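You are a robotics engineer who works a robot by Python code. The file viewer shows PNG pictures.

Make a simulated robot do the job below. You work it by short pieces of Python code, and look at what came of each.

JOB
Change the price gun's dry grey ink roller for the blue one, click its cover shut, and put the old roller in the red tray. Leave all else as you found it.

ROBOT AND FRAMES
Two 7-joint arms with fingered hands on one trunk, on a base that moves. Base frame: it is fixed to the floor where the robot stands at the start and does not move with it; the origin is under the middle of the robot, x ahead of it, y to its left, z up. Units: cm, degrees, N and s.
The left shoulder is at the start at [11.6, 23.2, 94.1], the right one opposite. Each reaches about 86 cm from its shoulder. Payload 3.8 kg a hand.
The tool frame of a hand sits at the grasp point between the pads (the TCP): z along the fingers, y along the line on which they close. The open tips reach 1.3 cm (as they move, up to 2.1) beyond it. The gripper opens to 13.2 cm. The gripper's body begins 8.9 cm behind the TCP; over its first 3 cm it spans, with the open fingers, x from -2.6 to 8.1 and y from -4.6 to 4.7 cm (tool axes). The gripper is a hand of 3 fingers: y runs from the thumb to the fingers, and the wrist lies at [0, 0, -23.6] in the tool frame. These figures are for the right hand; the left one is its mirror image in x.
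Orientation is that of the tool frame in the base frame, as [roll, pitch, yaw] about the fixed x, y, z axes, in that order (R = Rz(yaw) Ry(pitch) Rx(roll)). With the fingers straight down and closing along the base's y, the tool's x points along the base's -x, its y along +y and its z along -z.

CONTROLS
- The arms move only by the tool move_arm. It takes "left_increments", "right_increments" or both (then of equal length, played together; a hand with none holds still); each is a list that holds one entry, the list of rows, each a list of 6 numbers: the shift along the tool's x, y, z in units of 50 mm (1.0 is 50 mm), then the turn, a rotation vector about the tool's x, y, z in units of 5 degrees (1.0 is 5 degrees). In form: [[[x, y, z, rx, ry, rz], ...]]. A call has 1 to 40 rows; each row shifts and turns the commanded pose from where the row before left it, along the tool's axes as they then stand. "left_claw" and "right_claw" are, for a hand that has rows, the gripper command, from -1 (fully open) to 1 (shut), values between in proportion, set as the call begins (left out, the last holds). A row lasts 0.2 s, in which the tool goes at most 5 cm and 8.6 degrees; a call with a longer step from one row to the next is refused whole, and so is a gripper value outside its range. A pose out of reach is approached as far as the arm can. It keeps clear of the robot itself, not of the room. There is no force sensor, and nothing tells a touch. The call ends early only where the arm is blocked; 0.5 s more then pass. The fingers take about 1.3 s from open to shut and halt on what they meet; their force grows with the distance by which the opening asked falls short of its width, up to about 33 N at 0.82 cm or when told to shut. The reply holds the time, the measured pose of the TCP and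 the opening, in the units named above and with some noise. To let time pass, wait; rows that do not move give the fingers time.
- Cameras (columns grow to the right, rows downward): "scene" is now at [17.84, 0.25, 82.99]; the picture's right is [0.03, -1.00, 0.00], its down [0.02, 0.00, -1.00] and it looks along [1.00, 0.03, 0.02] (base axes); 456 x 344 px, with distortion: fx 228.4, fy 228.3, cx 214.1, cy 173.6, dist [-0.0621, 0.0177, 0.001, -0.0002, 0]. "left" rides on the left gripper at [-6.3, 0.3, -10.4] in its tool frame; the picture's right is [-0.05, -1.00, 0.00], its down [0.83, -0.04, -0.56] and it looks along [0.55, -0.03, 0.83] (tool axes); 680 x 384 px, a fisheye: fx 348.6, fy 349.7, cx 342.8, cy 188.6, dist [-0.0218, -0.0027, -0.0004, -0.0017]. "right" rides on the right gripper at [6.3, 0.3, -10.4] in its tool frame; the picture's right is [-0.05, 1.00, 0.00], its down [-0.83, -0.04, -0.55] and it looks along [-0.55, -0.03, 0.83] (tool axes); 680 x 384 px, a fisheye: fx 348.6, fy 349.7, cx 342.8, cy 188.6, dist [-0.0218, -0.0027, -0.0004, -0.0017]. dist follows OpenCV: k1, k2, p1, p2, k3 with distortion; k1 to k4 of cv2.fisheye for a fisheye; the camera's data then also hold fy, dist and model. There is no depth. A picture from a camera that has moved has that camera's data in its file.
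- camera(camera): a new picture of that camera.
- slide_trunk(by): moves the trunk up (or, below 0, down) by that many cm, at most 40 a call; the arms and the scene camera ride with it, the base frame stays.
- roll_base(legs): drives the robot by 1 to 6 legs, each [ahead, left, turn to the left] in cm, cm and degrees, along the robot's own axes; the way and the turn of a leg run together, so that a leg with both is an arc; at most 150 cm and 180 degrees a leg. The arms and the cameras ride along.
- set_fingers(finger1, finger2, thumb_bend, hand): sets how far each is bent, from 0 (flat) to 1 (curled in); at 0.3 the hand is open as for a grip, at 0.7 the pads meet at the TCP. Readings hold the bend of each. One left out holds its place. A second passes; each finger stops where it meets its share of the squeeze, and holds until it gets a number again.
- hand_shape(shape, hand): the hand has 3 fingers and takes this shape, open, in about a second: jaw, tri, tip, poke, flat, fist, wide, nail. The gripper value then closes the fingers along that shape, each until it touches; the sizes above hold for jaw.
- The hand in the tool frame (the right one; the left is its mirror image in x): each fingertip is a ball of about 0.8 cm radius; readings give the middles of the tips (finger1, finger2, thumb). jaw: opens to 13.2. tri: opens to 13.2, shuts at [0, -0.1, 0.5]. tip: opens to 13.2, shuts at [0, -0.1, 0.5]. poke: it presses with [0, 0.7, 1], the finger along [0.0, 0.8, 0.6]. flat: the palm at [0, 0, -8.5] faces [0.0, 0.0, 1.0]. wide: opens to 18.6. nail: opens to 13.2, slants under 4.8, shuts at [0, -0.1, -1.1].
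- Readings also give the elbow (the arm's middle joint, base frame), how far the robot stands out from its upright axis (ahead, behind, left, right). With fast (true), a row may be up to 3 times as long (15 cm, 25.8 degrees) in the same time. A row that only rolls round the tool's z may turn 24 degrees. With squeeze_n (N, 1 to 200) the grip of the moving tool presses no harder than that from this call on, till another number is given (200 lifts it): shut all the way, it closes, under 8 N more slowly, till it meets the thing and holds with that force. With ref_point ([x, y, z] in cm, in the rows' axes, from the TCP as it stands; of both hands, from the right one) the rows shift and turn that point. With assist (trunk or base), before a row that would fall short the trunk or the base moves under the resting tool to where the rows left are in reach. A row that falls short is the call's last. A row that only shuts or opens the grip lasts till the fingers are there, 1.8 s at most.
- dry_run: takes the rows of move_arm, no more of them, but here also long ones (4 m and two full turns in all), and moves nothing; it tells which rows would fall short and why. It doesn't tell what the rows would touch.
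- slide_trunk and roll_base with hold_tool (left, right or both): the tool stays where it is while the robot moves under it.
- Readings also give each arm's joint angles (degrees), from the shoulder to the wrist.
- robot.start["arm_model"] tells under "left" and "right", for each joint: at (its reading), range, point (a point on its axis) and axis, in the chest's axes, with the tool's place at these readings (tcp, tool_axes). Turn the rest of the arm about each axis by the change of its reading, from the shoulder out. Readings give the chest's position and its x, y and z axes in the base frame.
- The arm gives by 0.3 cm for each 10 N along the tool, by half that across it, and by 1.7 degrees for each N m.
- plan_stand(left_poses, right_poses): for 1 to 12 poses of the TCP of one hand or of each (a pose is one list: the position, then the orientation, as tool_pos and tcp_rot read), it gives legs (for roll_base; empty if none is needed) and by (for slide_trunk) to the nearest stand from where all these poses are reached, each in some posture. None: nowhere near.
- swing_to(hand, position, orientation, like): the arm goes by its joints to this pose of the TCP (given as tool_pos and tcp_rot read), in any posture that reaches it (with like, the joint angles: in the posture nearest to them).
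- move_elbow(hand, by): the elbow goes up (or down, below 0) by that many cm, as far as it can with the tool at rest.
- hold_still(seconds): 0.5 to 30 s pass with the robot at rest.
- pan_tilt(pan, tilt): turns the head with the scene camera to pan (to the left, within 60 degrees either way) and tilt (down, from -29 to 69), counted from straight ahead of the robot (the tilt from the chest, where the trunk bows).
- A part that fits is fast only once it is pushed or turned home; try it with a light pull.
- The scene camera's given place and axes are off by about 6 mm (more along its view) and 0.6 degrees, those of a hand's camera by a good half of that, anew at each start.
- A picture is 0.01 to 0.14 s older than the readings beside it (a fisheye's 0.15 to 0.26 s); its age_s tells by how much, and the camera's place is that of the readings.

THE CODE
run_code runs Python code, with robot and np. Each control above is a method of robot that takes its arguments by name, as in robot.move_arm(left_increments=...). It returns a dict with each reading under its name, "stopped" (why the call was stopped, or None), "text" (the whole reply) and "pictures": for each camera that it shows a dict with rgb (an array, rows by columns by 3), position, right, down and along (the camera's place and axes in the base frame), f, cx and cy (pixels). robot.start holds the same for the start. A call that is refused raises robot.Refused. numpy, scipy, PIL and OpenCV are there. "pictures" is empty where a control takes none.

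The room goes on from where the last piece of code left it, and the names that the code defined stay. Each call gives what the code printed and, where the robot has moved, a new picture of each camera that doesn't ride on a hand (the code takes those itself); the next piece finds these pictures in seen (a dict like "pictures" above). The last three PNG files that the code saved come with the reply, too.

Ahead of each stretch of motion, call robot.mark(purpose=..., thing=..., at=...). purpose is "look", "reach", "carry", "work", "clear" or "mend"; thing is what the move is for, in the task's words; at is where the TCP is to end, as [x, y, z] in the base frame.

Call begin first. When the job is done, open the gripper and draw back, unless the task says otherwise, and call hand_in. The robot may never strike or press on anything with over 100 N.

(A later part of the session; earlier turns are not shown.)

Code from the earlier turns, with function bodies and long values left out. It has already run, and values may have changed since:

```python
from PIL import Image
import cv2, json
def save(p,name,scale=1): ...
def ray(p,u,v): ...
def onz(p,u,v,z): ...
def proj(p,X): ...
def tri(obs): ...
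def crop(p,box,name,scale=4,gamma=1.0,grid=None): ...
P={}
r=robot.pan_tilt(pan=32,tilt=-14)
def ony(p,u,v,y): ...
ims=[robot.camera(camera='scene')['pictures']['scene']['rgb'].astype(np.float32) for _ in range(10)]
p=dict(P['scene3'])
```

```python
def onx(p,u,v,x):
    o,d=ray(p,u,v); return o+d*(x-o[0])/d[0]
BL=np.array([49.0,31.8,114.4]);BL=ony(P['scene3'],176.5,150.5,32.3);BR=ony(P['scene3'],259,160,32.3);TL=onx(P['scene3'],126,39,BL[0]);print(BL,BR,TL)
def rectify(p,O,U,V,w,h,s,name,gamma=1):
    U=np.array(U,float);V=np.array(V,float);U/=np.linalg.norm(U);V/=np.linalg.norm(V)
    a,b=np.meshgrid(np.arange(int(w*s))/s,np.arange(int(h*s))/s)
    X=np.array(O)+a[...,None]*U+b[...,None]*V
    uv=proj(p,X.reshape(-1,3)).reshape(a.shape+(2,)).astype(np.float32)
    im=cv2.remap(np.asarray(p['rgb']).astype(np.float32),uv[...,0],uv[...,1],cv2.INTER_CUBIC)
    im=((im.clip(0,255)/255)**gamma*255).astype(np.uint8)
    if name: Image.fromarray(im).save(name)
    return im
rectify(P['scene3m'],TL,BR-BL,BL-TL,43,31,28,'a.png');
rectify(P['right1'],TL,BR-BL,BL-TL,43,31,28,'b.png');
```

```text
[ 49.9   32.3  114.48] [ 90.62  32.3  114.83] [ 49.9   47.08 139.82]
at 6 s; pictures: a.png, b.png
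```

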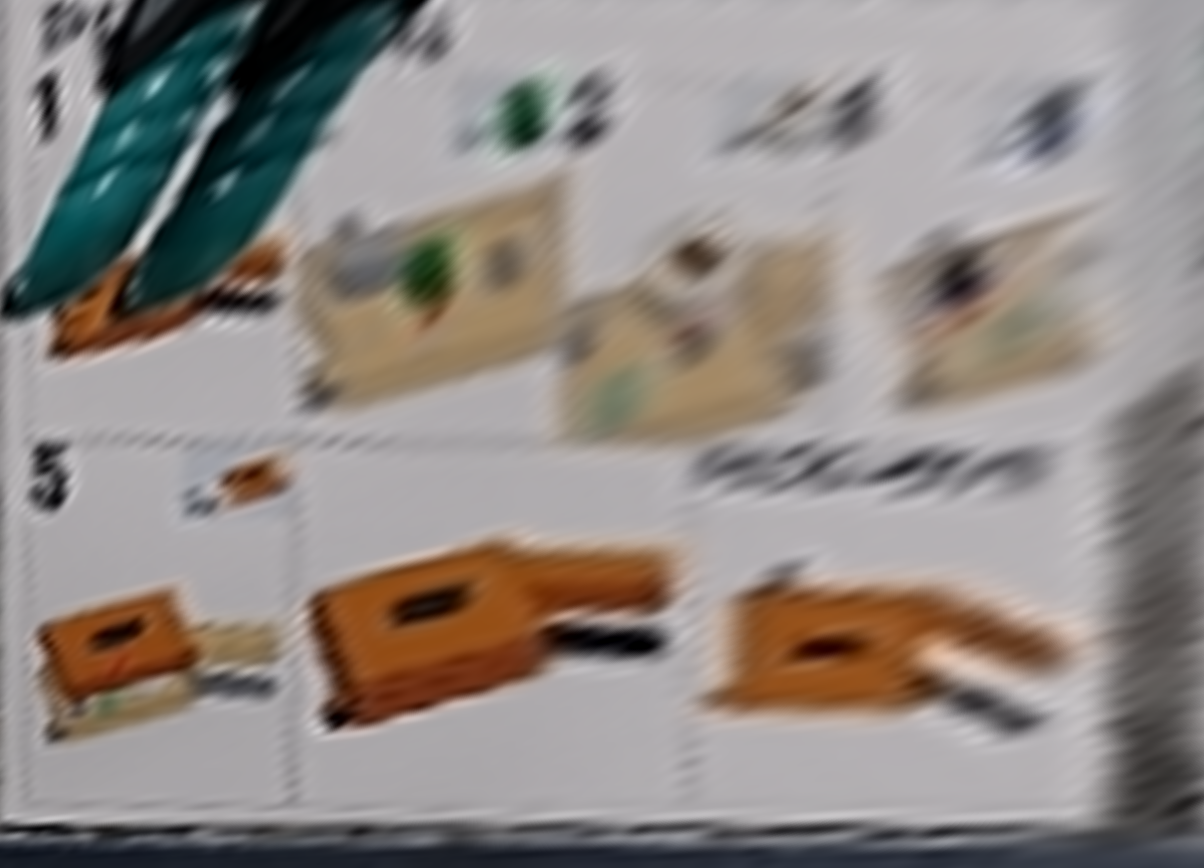

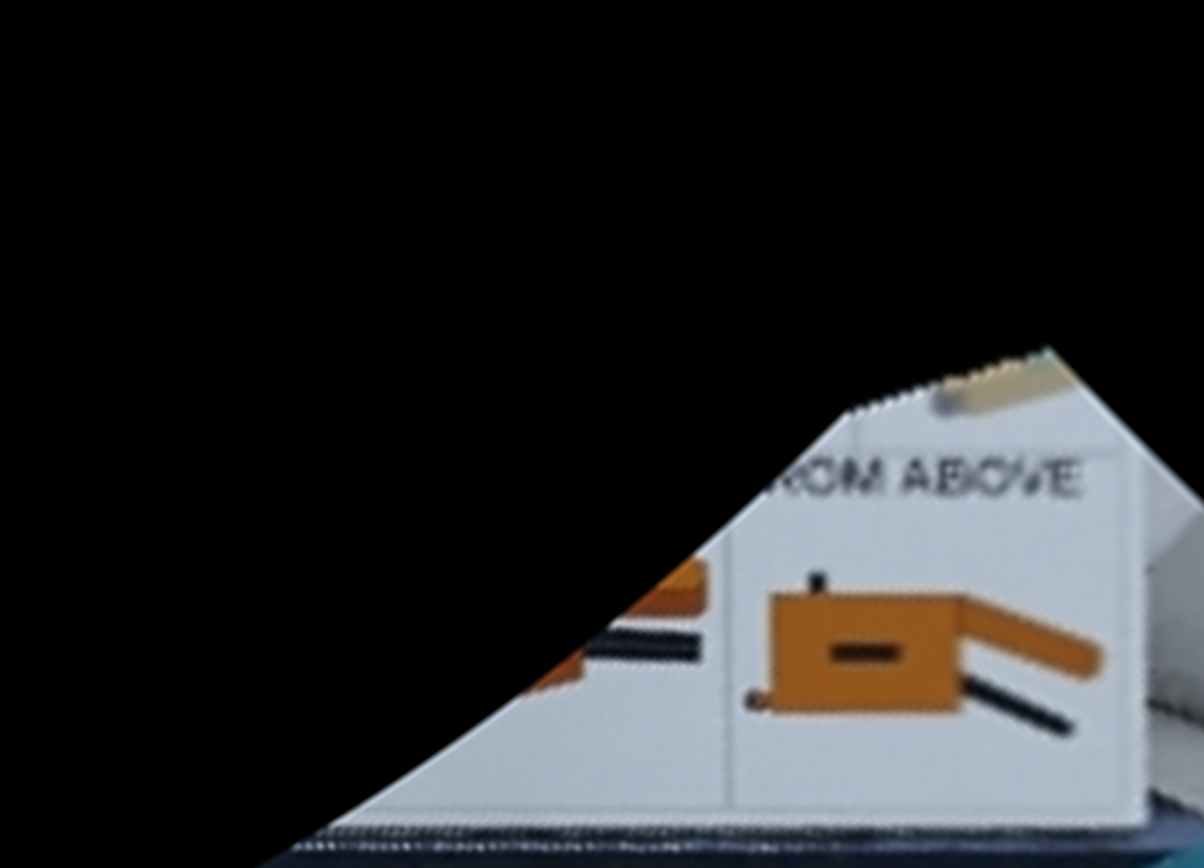

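```python
P['left1']=robot.camera(camera='left')['pictures']['left']
save(P['left1'],'a.png',2); save(P['right1'],'b.png',2)
print(onz(P['left0'],365,94,2),onz(P['left0'],426,100,2))
r=robot.plan_stand(left_poses=[[69,1,88,180,0,-90],[58.5,17,87,180,0,-90],[69,18,88,180,0,-90]],right_poses=[[81,-1,85,180,0,-90]])
print(r['text'])
```

```text
[11.45 10.54  2.  ] [11.04 -9.43  2.  ]
legs: [[22.5, 7.5, 0.0]]
by: -20.0
at 6 s; pictures: scene, a.png, b.png
```

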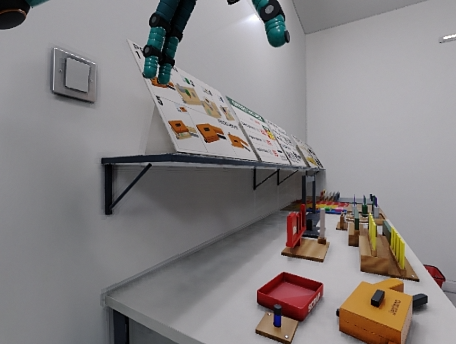

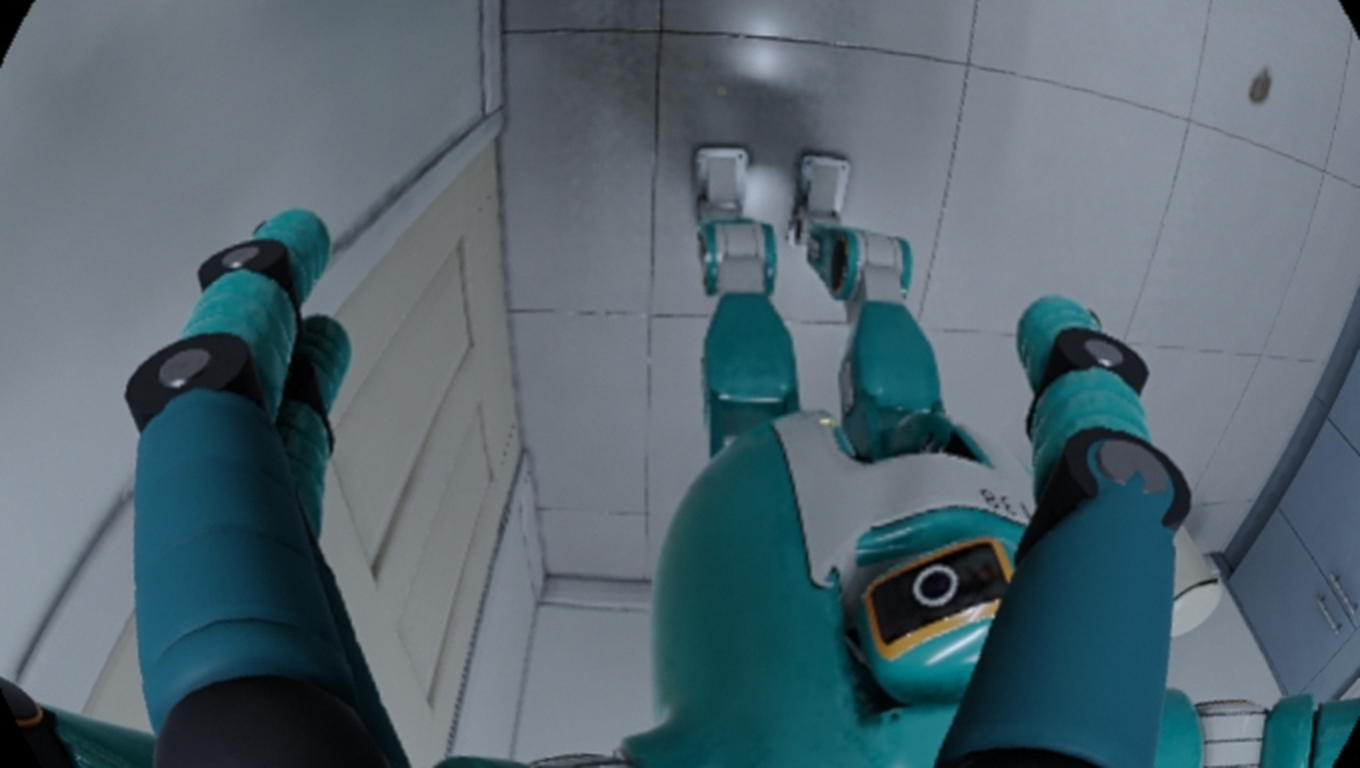

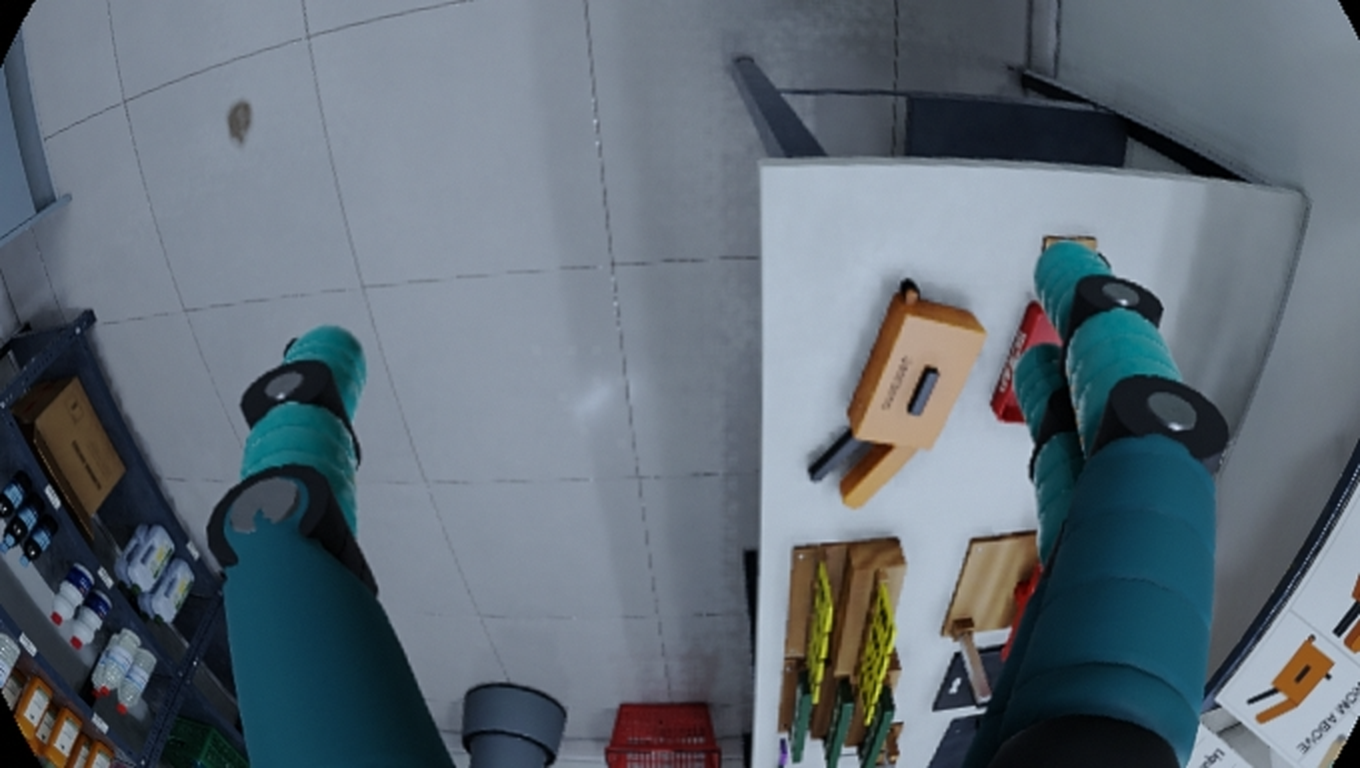

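```python
robot.mark(purpose='reach',thing='price gun',at=[86.7,-2,127.5])
r=robot.roll_base(legs=[[20.2,-86.6,90]])
print(r['text'])
```

```text
clock: 14.1
left_tool_pos: [49.4, -3.05, 122.22]
left_tcp_rot: [180.0, 0.1, -91.5]
left_grip_width: 13.2
left_shape: jaw
left_bend: [0.3, 0.3, 0.3]
left_fingertips: [[-1.16, 7.46, 0.49], [1.21, 7.39, 0.55], [0.03, -7.48, 0.37]]
left_joint angles: [111.4, 66.3, -56.2, 98.8, -63.0, 114.9, -23.5]
left_elbow: [25.61, -15.71, 131.99]
right_tool_pos: [87.02, -3.84, 127.83]
right_tcp_rot: [179.9, -0.1, -91.4]
right_grip_width: 13.18
right_shape: jaw
right_bend: [0.3, 0.3, 0.3]
right_fingertips: [[1.17, 7.34, 0.51], [-1.2, 7.38, 0.46], [0.03, -7.53, 0.39]]
right_joint angles: [126.2, 65.6, -69.4, 88.8, 122.8, -115.1, -29.4]
right_elbow: [108.26, -19.39, 137.34]
trunk travel left (down, up): [-47.2, 0.9]
robot x, y, heading: [67.66, -43.26, 88.4]
stands out: [48.3, 28.0, 49.4, 47.2]
chest position: [67.45, -44.06, 117.82]
chest axes: [[0.0232, 0.9857, -0.1671], [-0.9997, 0.0236, 0.0005], [0.0045, 0.167, 0.9859]]
head pan, tilt: [31.9, 0.0]
cut short: leg 1
at 14 s; pictures: scene
```

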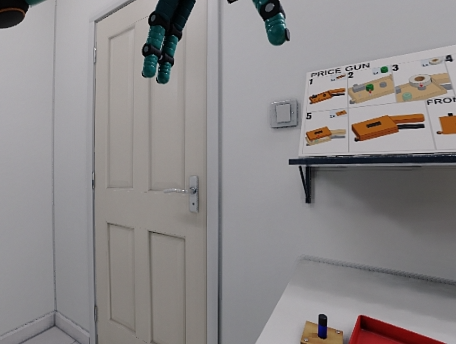

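```python
from scipy.spatial.transform import Rotation as Rot, Slerp
S={'r':r}
def pose(h,r=None):
    r=r or S['r']
    return np.array(r[h+'_tool_pos'],float), Rot.from_euler('xyz',r[h+'_tcp_rot'],degrees=True)
def Rdown(yaw,tilt=0,tdir=90):
    # fingers down, tool y pointing to base heading `yaw`; then fingers tipped by `tilt` toward heading tdir
    y=np.array([np.cos(np.radians(yaw)),np.sin(np.radians(yaw)),0]);z=np.array([0,0,-1.]);x=np.cross(y,z)
    R0=Rot.from_matrix(np.stack([x,y,z],1))
    d=np.array([np.cos(np.radians(tdir)),np.sin(np.radians(tdir)),0])
    return Rot.from_rotvec(np.cross(z,d)*np.radians(tilt))*R0
def path(p0,R0,wps,step=3.5,rot=7.5,n=None):
    # wps: (pos,Rot[,step]); returns list of poses
    out=[];p,R=p0,R0
    for w in wps:
        q=np.array(w[0],float);Q=w[1] if w[1] is not None else R
        st=w[2] if len(w)>2 else step
        k=max(1,int(np.ceil(max(np.linalg.norm(q-p)/st,np.degrees((R.inv()*Q).magnitude())/rot)-1e-6)))
        if n: k=max(k,n)
        sl=Slerp([0,1],Rot.concatenate([R,Q]))
        for i in range(1,k+1): out.append((p+(q-p)*i/k,sl(i/k)))
        p,R=q,Q
    return out
def torows(p,R,ps):
    rows=[]
    for q,Q in ps:
        rows.append([float(v) for v in list(R.inv().apply(q-p)/5)+list(np.degrees((R.inv()*Q).as_rotvec())/5)]);p,R=q,Q
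    return rows
def rows(h,wps,**k):
    p,R=pose(h);return torows(p,R,path(p,R,wps,**k))
def show(r,hs=('left','right')):
    print('t',r['clock'],'stopped',r['stopped'])
    for h in hs: print(h,r[h+'_tool_pos'],r[h+'_tcp_rot'],'w',r[h+'_grip_width'],'q',r[h+'_joint angles'],'elb',r[h+'_elbow'])
def mv(L=None,R=None,dry=False,**k):
    a={}
    n=max(len(L or []),len(R or []))
    if L is not None: a['left_increments']=[L+[[0.]*6]*(n-len(L))]
    if R is not None: a['right_increments']=[R+[[0.]*6]*(n-len(R))]
    if dry:
        r=robot.dry_run(**a);print(r['text']);return r
    r=robot.move_arm(**a,**k);S['r']=r;show(r,[h for h,x in (('left',L),('right',R)) if x is not None])
    extra=r['text'].split('head pan, tilt')[-1].split('\n')[1:]
    if extra: print(extra)
    return r
def cam(c,name,n=1):
    ps=[robot.camera(camera=c)['pictures'][c] for _ in range(n)]
    p=dict(ps[-1]);p['rgb']=np.mean([q['rgb'].astype(np.float32) for q in ps],0).round().astype(np.uint8);P[name]=p;return p
print(pose('right')[1].as_matrix(), Rdown(180).as_matrix())
Rr=rows('right',[([80,14,131],Rdown(195,40,105))])
mv(R=Rr,dry=True)
```

```text
[[-0.02 -1.   -0.  ]
 [-1.    0.02 -0.  ]
 [ 0.    0.   -1.  ]] [[-0. -1.  0.]
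 [-1.  0.  0.]
 [-0.  0. -1.]]
every row is in reach
right fingertips at the last pose, as now bent (base frame): [[73.0, 11.6, 129.8], [72.5, 13.3, 131.4], [87.2, 16.3, 130.7]]
at 14 s; pictures: scene
```

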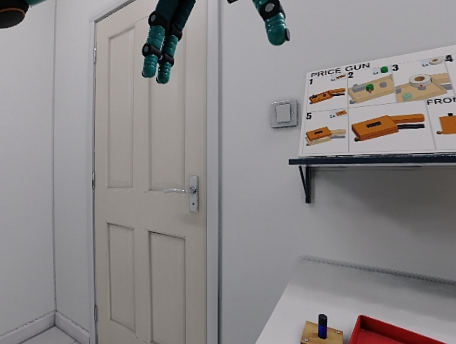

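```python
robot.mark(purpose='look',thing="price gun's instruction card",at=[80,14,131])
mv(R=Rr)
r=robot.pan_tilt(pan=3,tilt=25);S['r']=r;print(r['head pan, tilt'])
p=cam('right','card',4)
Image.fromarray(p['rgb'][::-1,::-1]).resize((1360,768),Image.LANCZOS).save('a.png')
rectify(p,TL+np.array([-2,0,0]),BR-BL,BL-TL,46,31,30,'b.png');
p=cam('scene','scene4',4);save(p,'c.png',3)
```

```text
t 15.8 stopped None
right [79.68, 14.11, 130.82] [-179.6, 40.0, -74.8] w 13.18 q [123.9, 58.9, -72.2, 84.4, 92.9, -80.7, -49.9] elb [105.49, -17.05, 137.0]
[3.0, 25.0]
at 17 s; pictures: scene, a.png, b.png, c.png
```

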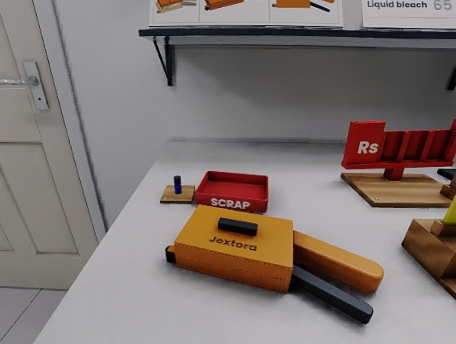

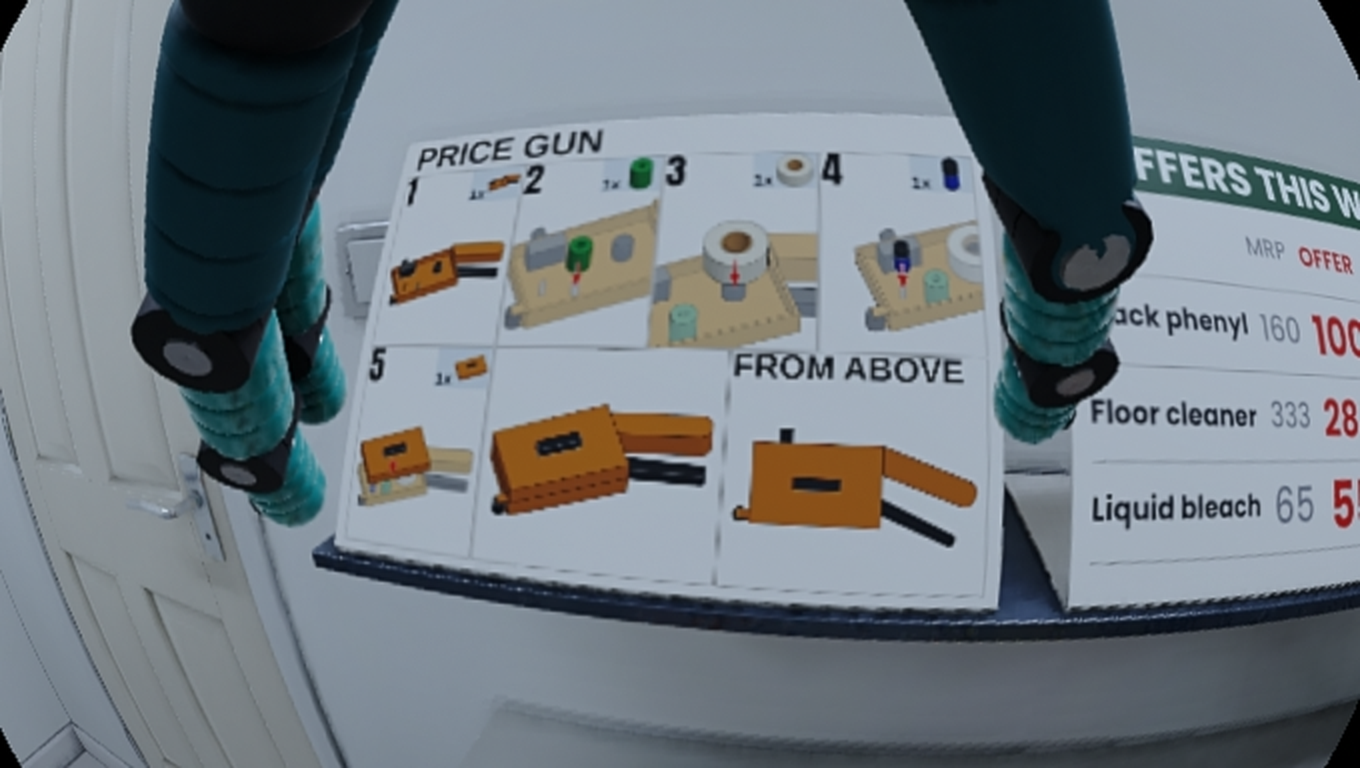

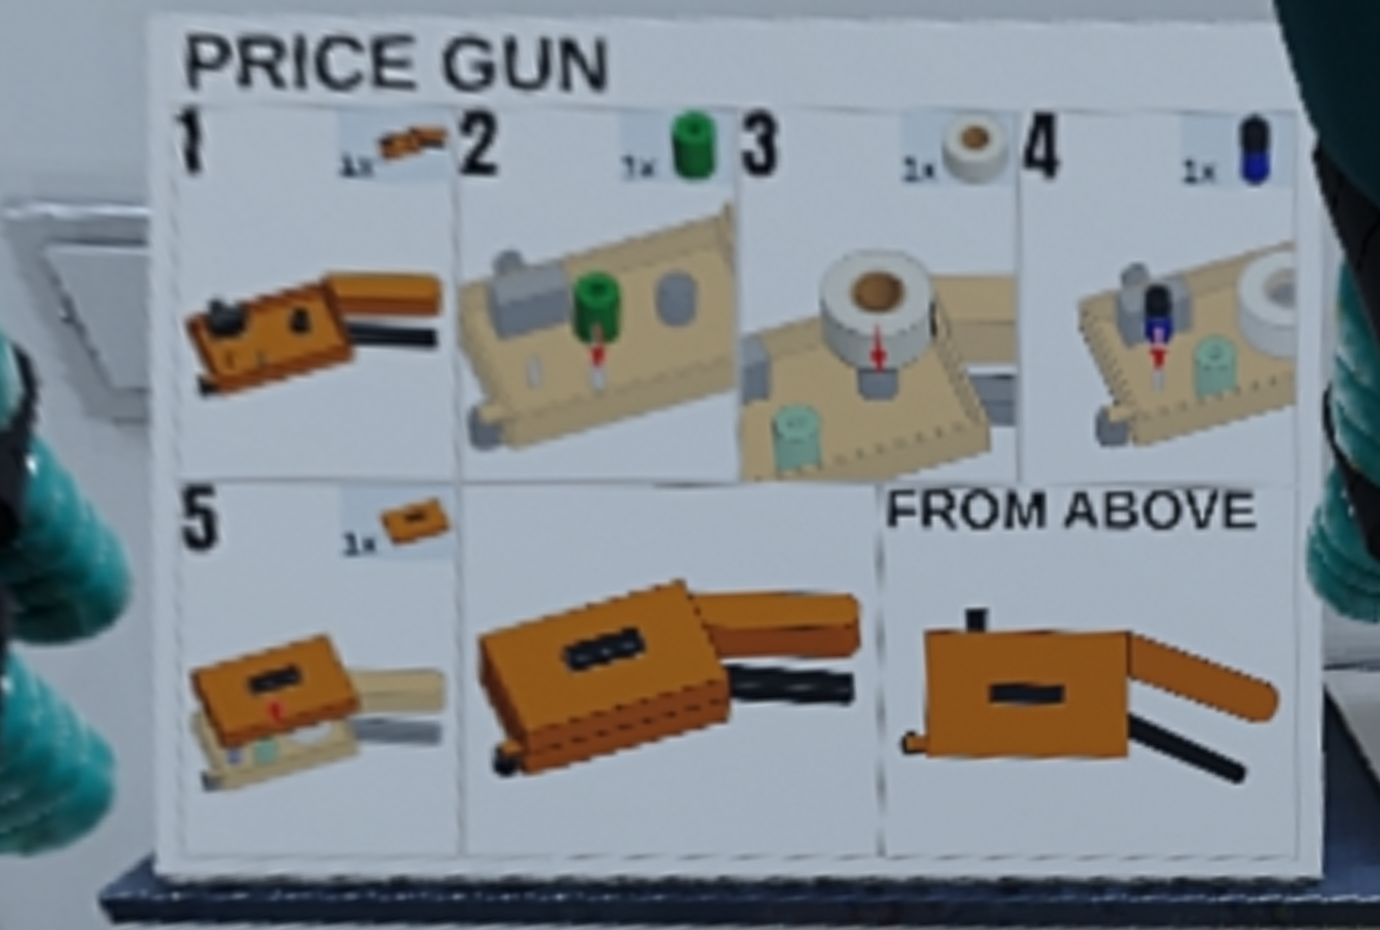

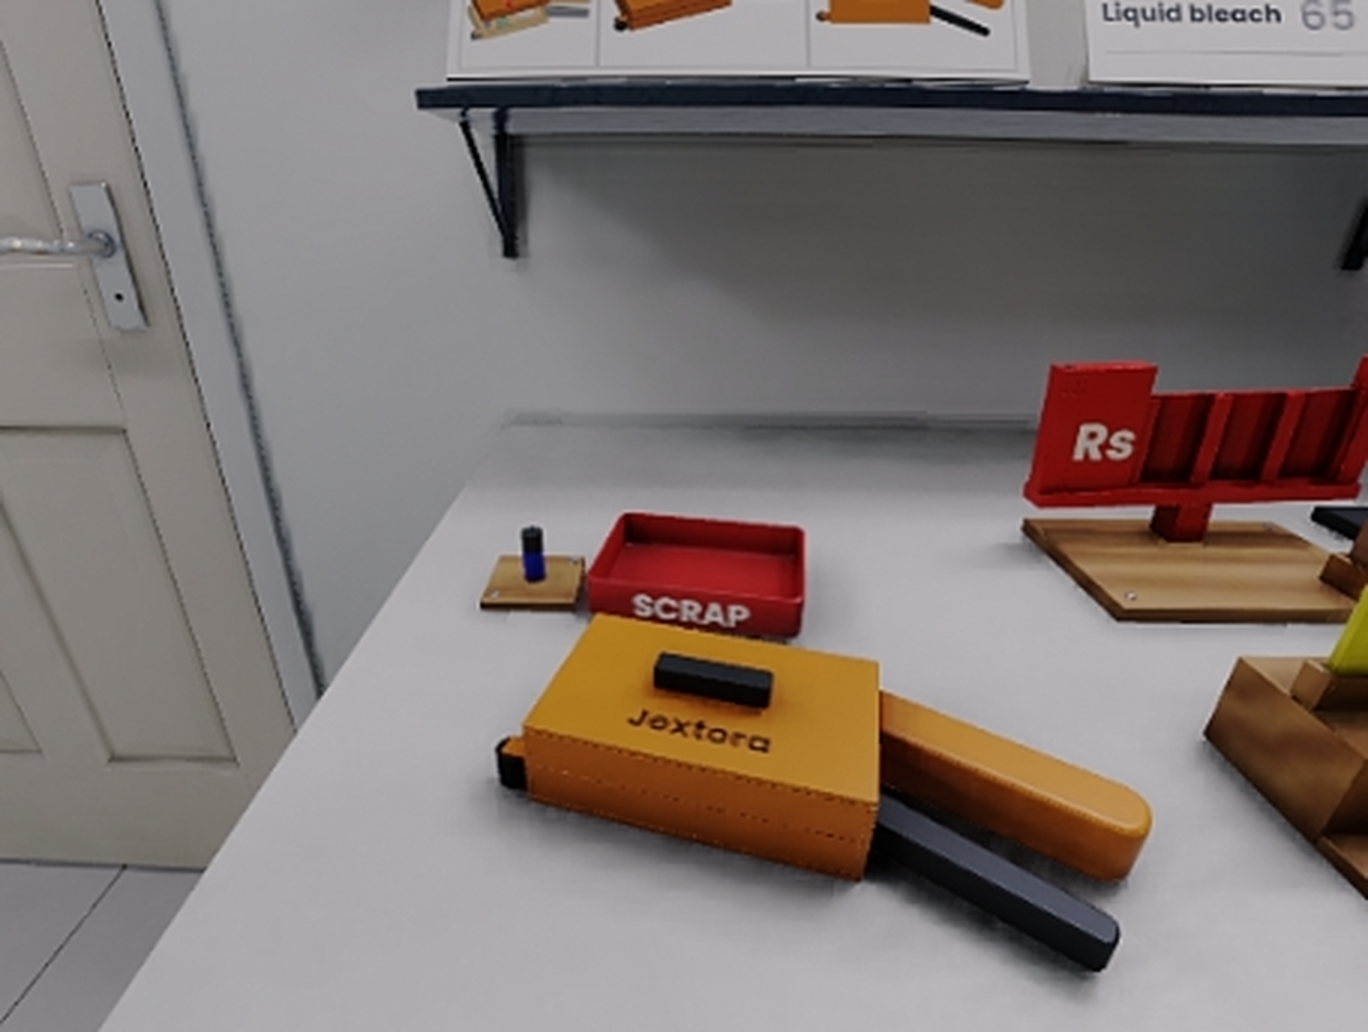

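```python
p=P['scene4'];print({k:v for k,v in p.items() if k!='rgb'})
crop(p,(155,195,305,300),'a.png',9,gamma=0.75,grid=10)
crop(p,(275,215,395,330),'b.png',9,gamma=0.75,grid=10)
crop(p,(150,160,280,220),'c.png',10,gamma=0.75,grid=10)
```

```text
{'position': array([ 67.44, -22.57, 106.46]), 'right': array([1.  , 0.03, 0.  ]), 'down': array([ 0.01, -0.42, -0.91]), 'along': array([-0.03,  0.91, -0.42]), 'f': 228.4, 'cx': 214.1, 'cy': 173.6, 'fy': 228.3, 'dist': array([-0.06,  0.02,  0.  , -0.  ,  0.  ]), 'model': 'radial', 'age_s': 0.115}
at 17 s; pictures: a.png, b.png, c.png
```

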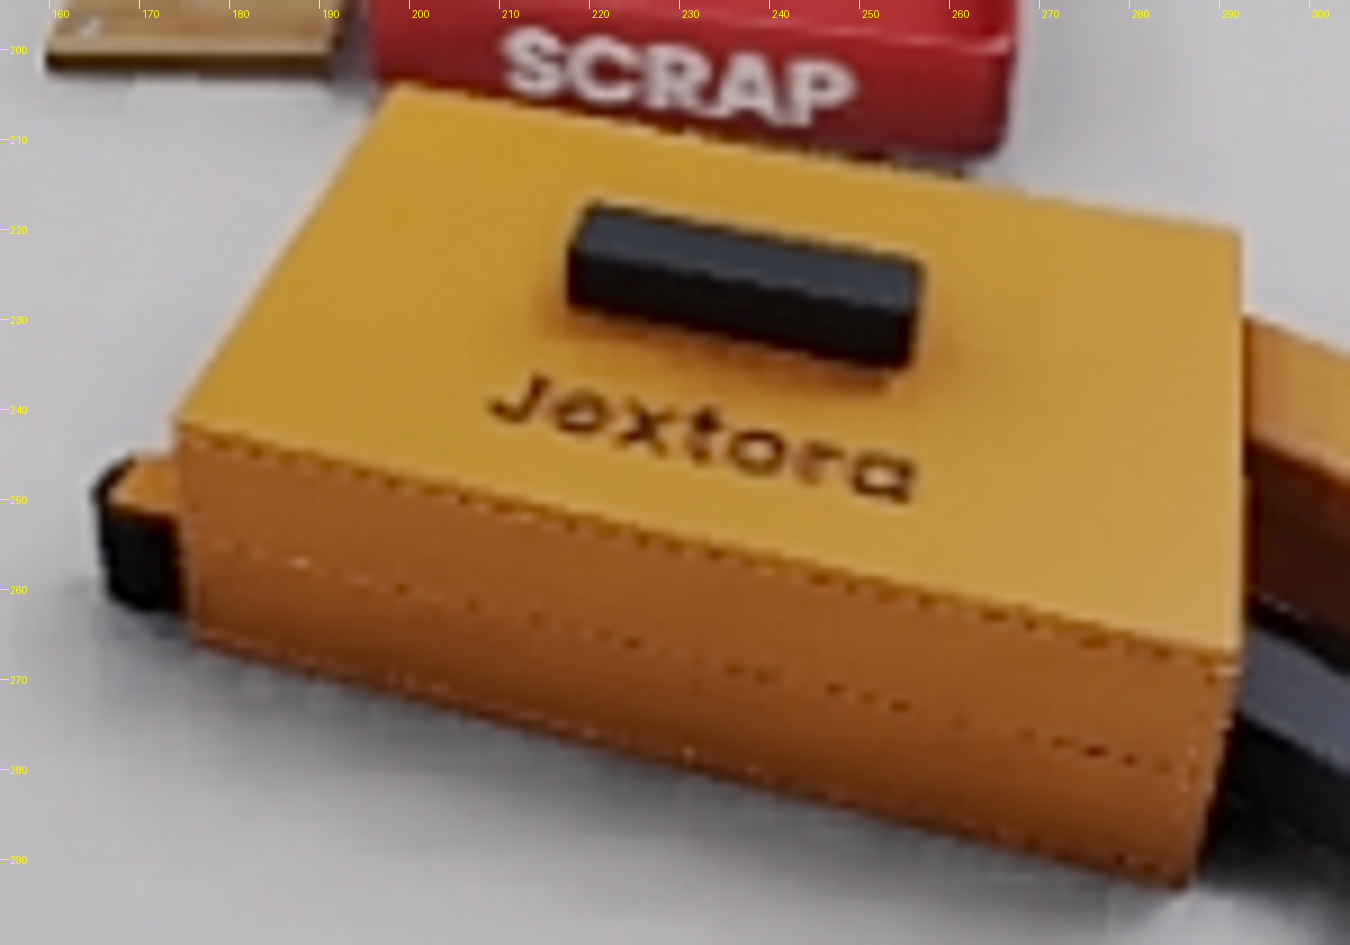

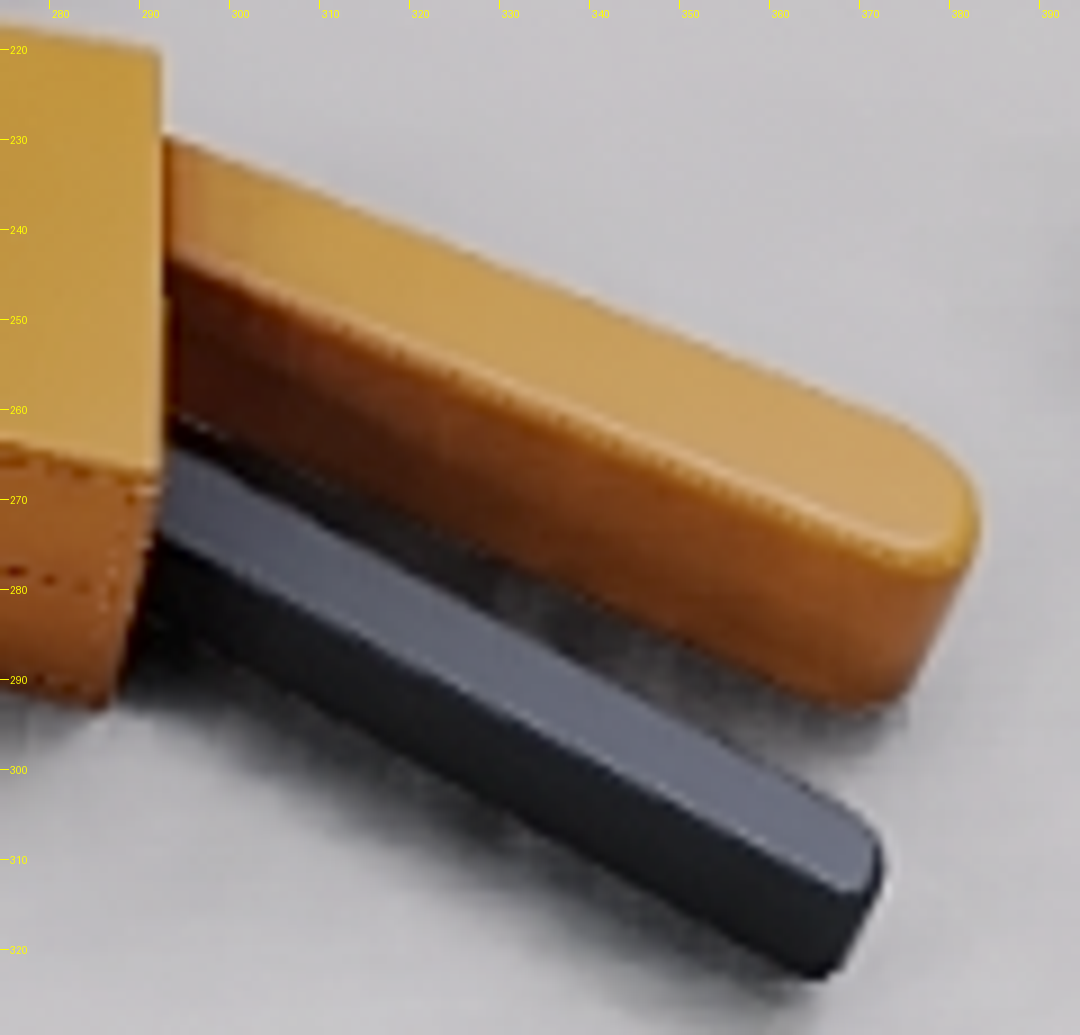

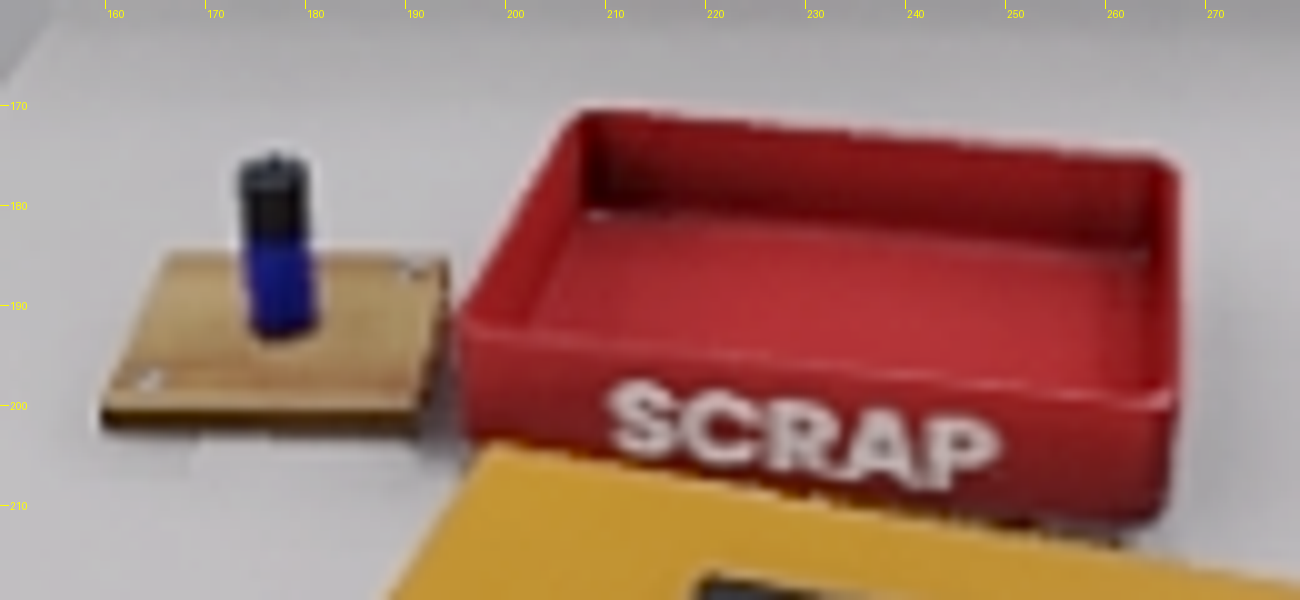

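```python
p=P['scene4']
for n,a,b,c in [('FL',(393,205.5),(452,156),(173.7,241)),('BL',(341,188),(492,165),(198.3,203.7)),('BR',(366.5,169.5),(464,224),(292.3,220)),('FR',(412,182.5),(426,218.5),(292.3,267.3))]:
    print(n,tri([(P['scene2'],*a),(P['right1'],*b),(p,*c)]),onz(p,*c,87.5))
print('bottom',onz(p,176,265.5,82.8),onz(p,286,293,82.8))
for z in (88.5,88.8): print('bar top',[onz(p,*c,z) for c in [(217.7,222),(220,217),(257,223),(256,228.5)]])
print('bar bottom',[onz(p,*c,87.5) for c in [(217.7,228),(255,235.5)]])
print('handle bot',[onz(p,*c,82.9) for c in [(293,260),(364,292)]])
for z in (85.6,86): print('handle top',[onz(p,*c,z) for c in [(293,242.5),(371,276),(293,229.3),(372,261)]])
print('trig bot',[onz(p,*c,82.9) for c in [(300,287),(364,323)]])
for z in (84.5,85): print('trig top',[onz(p,*c,z) for c in [(292,274),(367,313.5),(293,263),(369,304)]])
print('roller',tri([(P['scene2'],282.5,185),(P['scene0'],126,156),(p,176.8,176.5)]))
print('tray',[onz(p,*c,85.6) for c in [(195,191.5),(207.5,170.5),(267.5,175.5),(267,200)]])
print('board',[onz(p,*c,83.5) for c in [(159.5,200),(166,185),(194,185.3),(191,200.3)]])
print('edge',[onz(p,*c,82.8) for c in [(34,343),(155,163)]])
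print('sign',[onz(p,*c,82.8) for c in [(373,206),(342,178),(402,246),(440,287)]])
```

```text
FL (array([61.73, -1.11, 87.22]), [0.09, 0.21, 0.17]) [61.96 -1.33 87.5 ]
BL (array([63.92,  7.06, 87.25]), [0.09, 0.41, 0.33]) [64.17  7.08 87.5 ]
BR (array([77.2 ,  3.34, 87.35]), [0.2, 0.47, 0.32]) [77.48  3.26 87.5 ]
FR (array([75.04, -4.85, 87.25]), [0.14, 0.32, 0.24]) [75.19 -5.05 87.5 ]
bottom [61.78 -0.76 82.8 ] [75.32 -4.57 82.8 ]
bar top [array([67.22,  1.26, 88.5 ]), array([67.51,  2.35, 88.5 ]), array([72.24,  1.18, 88.5 ]), array([71.96,  0.07, 88.5 ])]
bar top [array([67.23,  0.87, 88.8 ]), array([67.51,  1.94, 88.8 ]), array([72.15,  0.78, 88.8 ]), array([71.88, -0.31, 88.8 ])]
bar bottom [array([67.23,  1.31, 87.5 ]), array([71.9 , -0.05, 87.5 ])]
handle bot [array([77.51,  0.47, 82.9 ]), array([84.57, -4.48, 82.9 ])]
handle top [array([77.21,  0.9 , 85.6 ]), array([84.54, -4.51, 85.6 ]), array([77.97,  3.64, 85.6 ]), array([85.97, -2.29, 85.6 ])]
handle top [array([77.02,  0.45, 86.  ]), array([84.22, -4.86, 86.  ]), array([77.77,  3.14, 86.  ]), array([85.62, -2.68, 86.  ])]
trig bot [array([77.17, -3.81, 82.9 ]), array([82.54, -8.14, 82.9 ])]
trig top [array([76.1, -3.3, 84.5]), array([82.35, -8.17, 84.5 ]), array([76.69, -1.59, 84.5 ]), array([83.14, -7.14, 84.5 ])]
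trig top [array([75.9 , -3.73, 85.  ]), array([82.01, -8.49, 85.  ]), array([76.48, -2.07, 85.  ]), array([82.79, -7.49, 85.  ])]
roller (array([59.01, 17.19, 87.23]), [0.31, 0.33, 0.05])
tray [array([62.86, 14.19, 85.6 ]), array([64.65, 23.71, 85.6 ]), array([77.56, 21.5 , 85.6 ]), array([75.66, 11.55, 85.6 ])]
board [array([55.95, 14.4 , 83.5 ]), array([55.85, 20.53, 83.5 ]), array([61.9 , 20.57, 83.5 ]), array([61.99, 14.48, 83.5 ])]
edge [array([ 49.73, -10.97,  82.8 ]), array([49.65, 34.53, 82.8 ])]
sign [array([96.94, 14.32, 82.8 ]), array([96.72, 26.55, 82.8 ]), array([94.82,  3.39, 82.8 ]), array([94.45, -3.69, 82.8 ])]
at 17 s; pictures: none, as the robot has not moved
```

```python
RL=Rdown(254.2); RR=Rdown(234,20,144)
hp=np.array([81.0,-0.3,84.9])
Lr=rows('left',[([69.6,1.1,95],RL)],n=12)
Rr=rows('right',[(hp-RR.apply([0,0,7]),RR)],n=12)
mv(L=Lr,R=Rr,dry=True)
mv(L=rows('left',[([69.6,1.1,95],RL),([69.6,1.1,88.5],RL),([55,3,86],Rdown(165)),([64,0,86],Rdown(210)),([70,18,88],Rdown(210)),([59,17.2,86],Rdown(210))],step=10,rot=25),R=rows('right',[(hp-RR.apply([0,0,7]),RR),(hp,RR)],step=10,rot=25),dry=True)
```

```text
every row is in reach
left fingertips at the last pose, as now bent (base frame): [[66.4, -5.6, 94.4], [68.7, -6.3, 94.4], [71.6, 8.4, 94.5]]
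right fingertips at the last pose, as now bent (base frame): [[79.4, -8.2, 90.7], [77.6, -6.9, 91.6], [87.3, 4.5, 91.2]]
left hand would fall short: row 13 (row 13: the arm is stretched; short by 1.3 cm and 0.0 degrees; another posture of the arm reaches the last pose; with assist the robot looks for a place from which the rows are in reach)
left fingertips at the last pose, as now bent (base frame): [[51.9, 14.5, 85.5], [53.1, 12.5, 85.5], [65.4, 21.0, 85.6]]
right fingertips at the last pose, as now bent (base frame): [[77.5, -6.8, 84.2], [75.7, -5.5, 85.0], [85.4, 5.9, 84.7]]
at 17 s; pictures: scene
```

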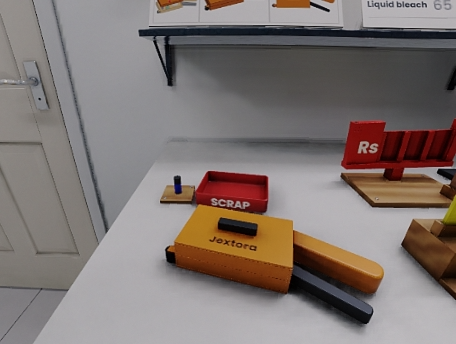

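```python
robot.mark(purpose='reach',thing="price gun's handle and cover",at=[69.6,1.1,95])
r=robot.roll_base(legs=[[4,0,0]]);S['r']=r;print(r['robot x, y, heading'],r['stopped'])
Lr=rows('left',[([69.6,1.1,95],RL)],n=13)
Rr=rows('right',[(hp-RR.apply([0,0,7]),RR)],n=13)
r=mv(L=Lr,R=Rr,left_claw=0.55,right_claw=0.36)
print(r['left_fingertips'],r['right_fingertips'],r['left_bend'],r['right_bend'])
for c in ['left','right','scene']:
    p=cam(c,c+'5',3);save(p,c+'.png',2 if c!='scene' else 3)
```

```text
[67.31, -39.13, 88.5] None
t 21.7 stopped None
left [69.37, 1.42, 95.07] [179.8, 0.0, -15.5] w 2.84 q [104.2, 34.6, -86.1, 99.0, -81.8, 77.9, 70.3] elb [40.76, -3.64, 124.62]
right [82.76, -1.51, 91.24] [179.9, 20.2, -35.9] w 4.25 q [85.3, 73.4, -84.9, 131.6, 75.7, -55.3, -64.5] elb [116.12, -15.99, 122.02]
[[-1.2, 2.32, 0.45], [1.21, 2.29, 0.49], [0.0, -2.39, 0.36]] [[1.21, 2.81, 0.48], [-1.18, 2.75, 0.5], [0.04, -2.99, 0.45]] [0.61, 0.61, 0.61] [0.58, 0.58, 0.57]
at 22 s; pictures: scene, left.png, right.png, scene.png
```

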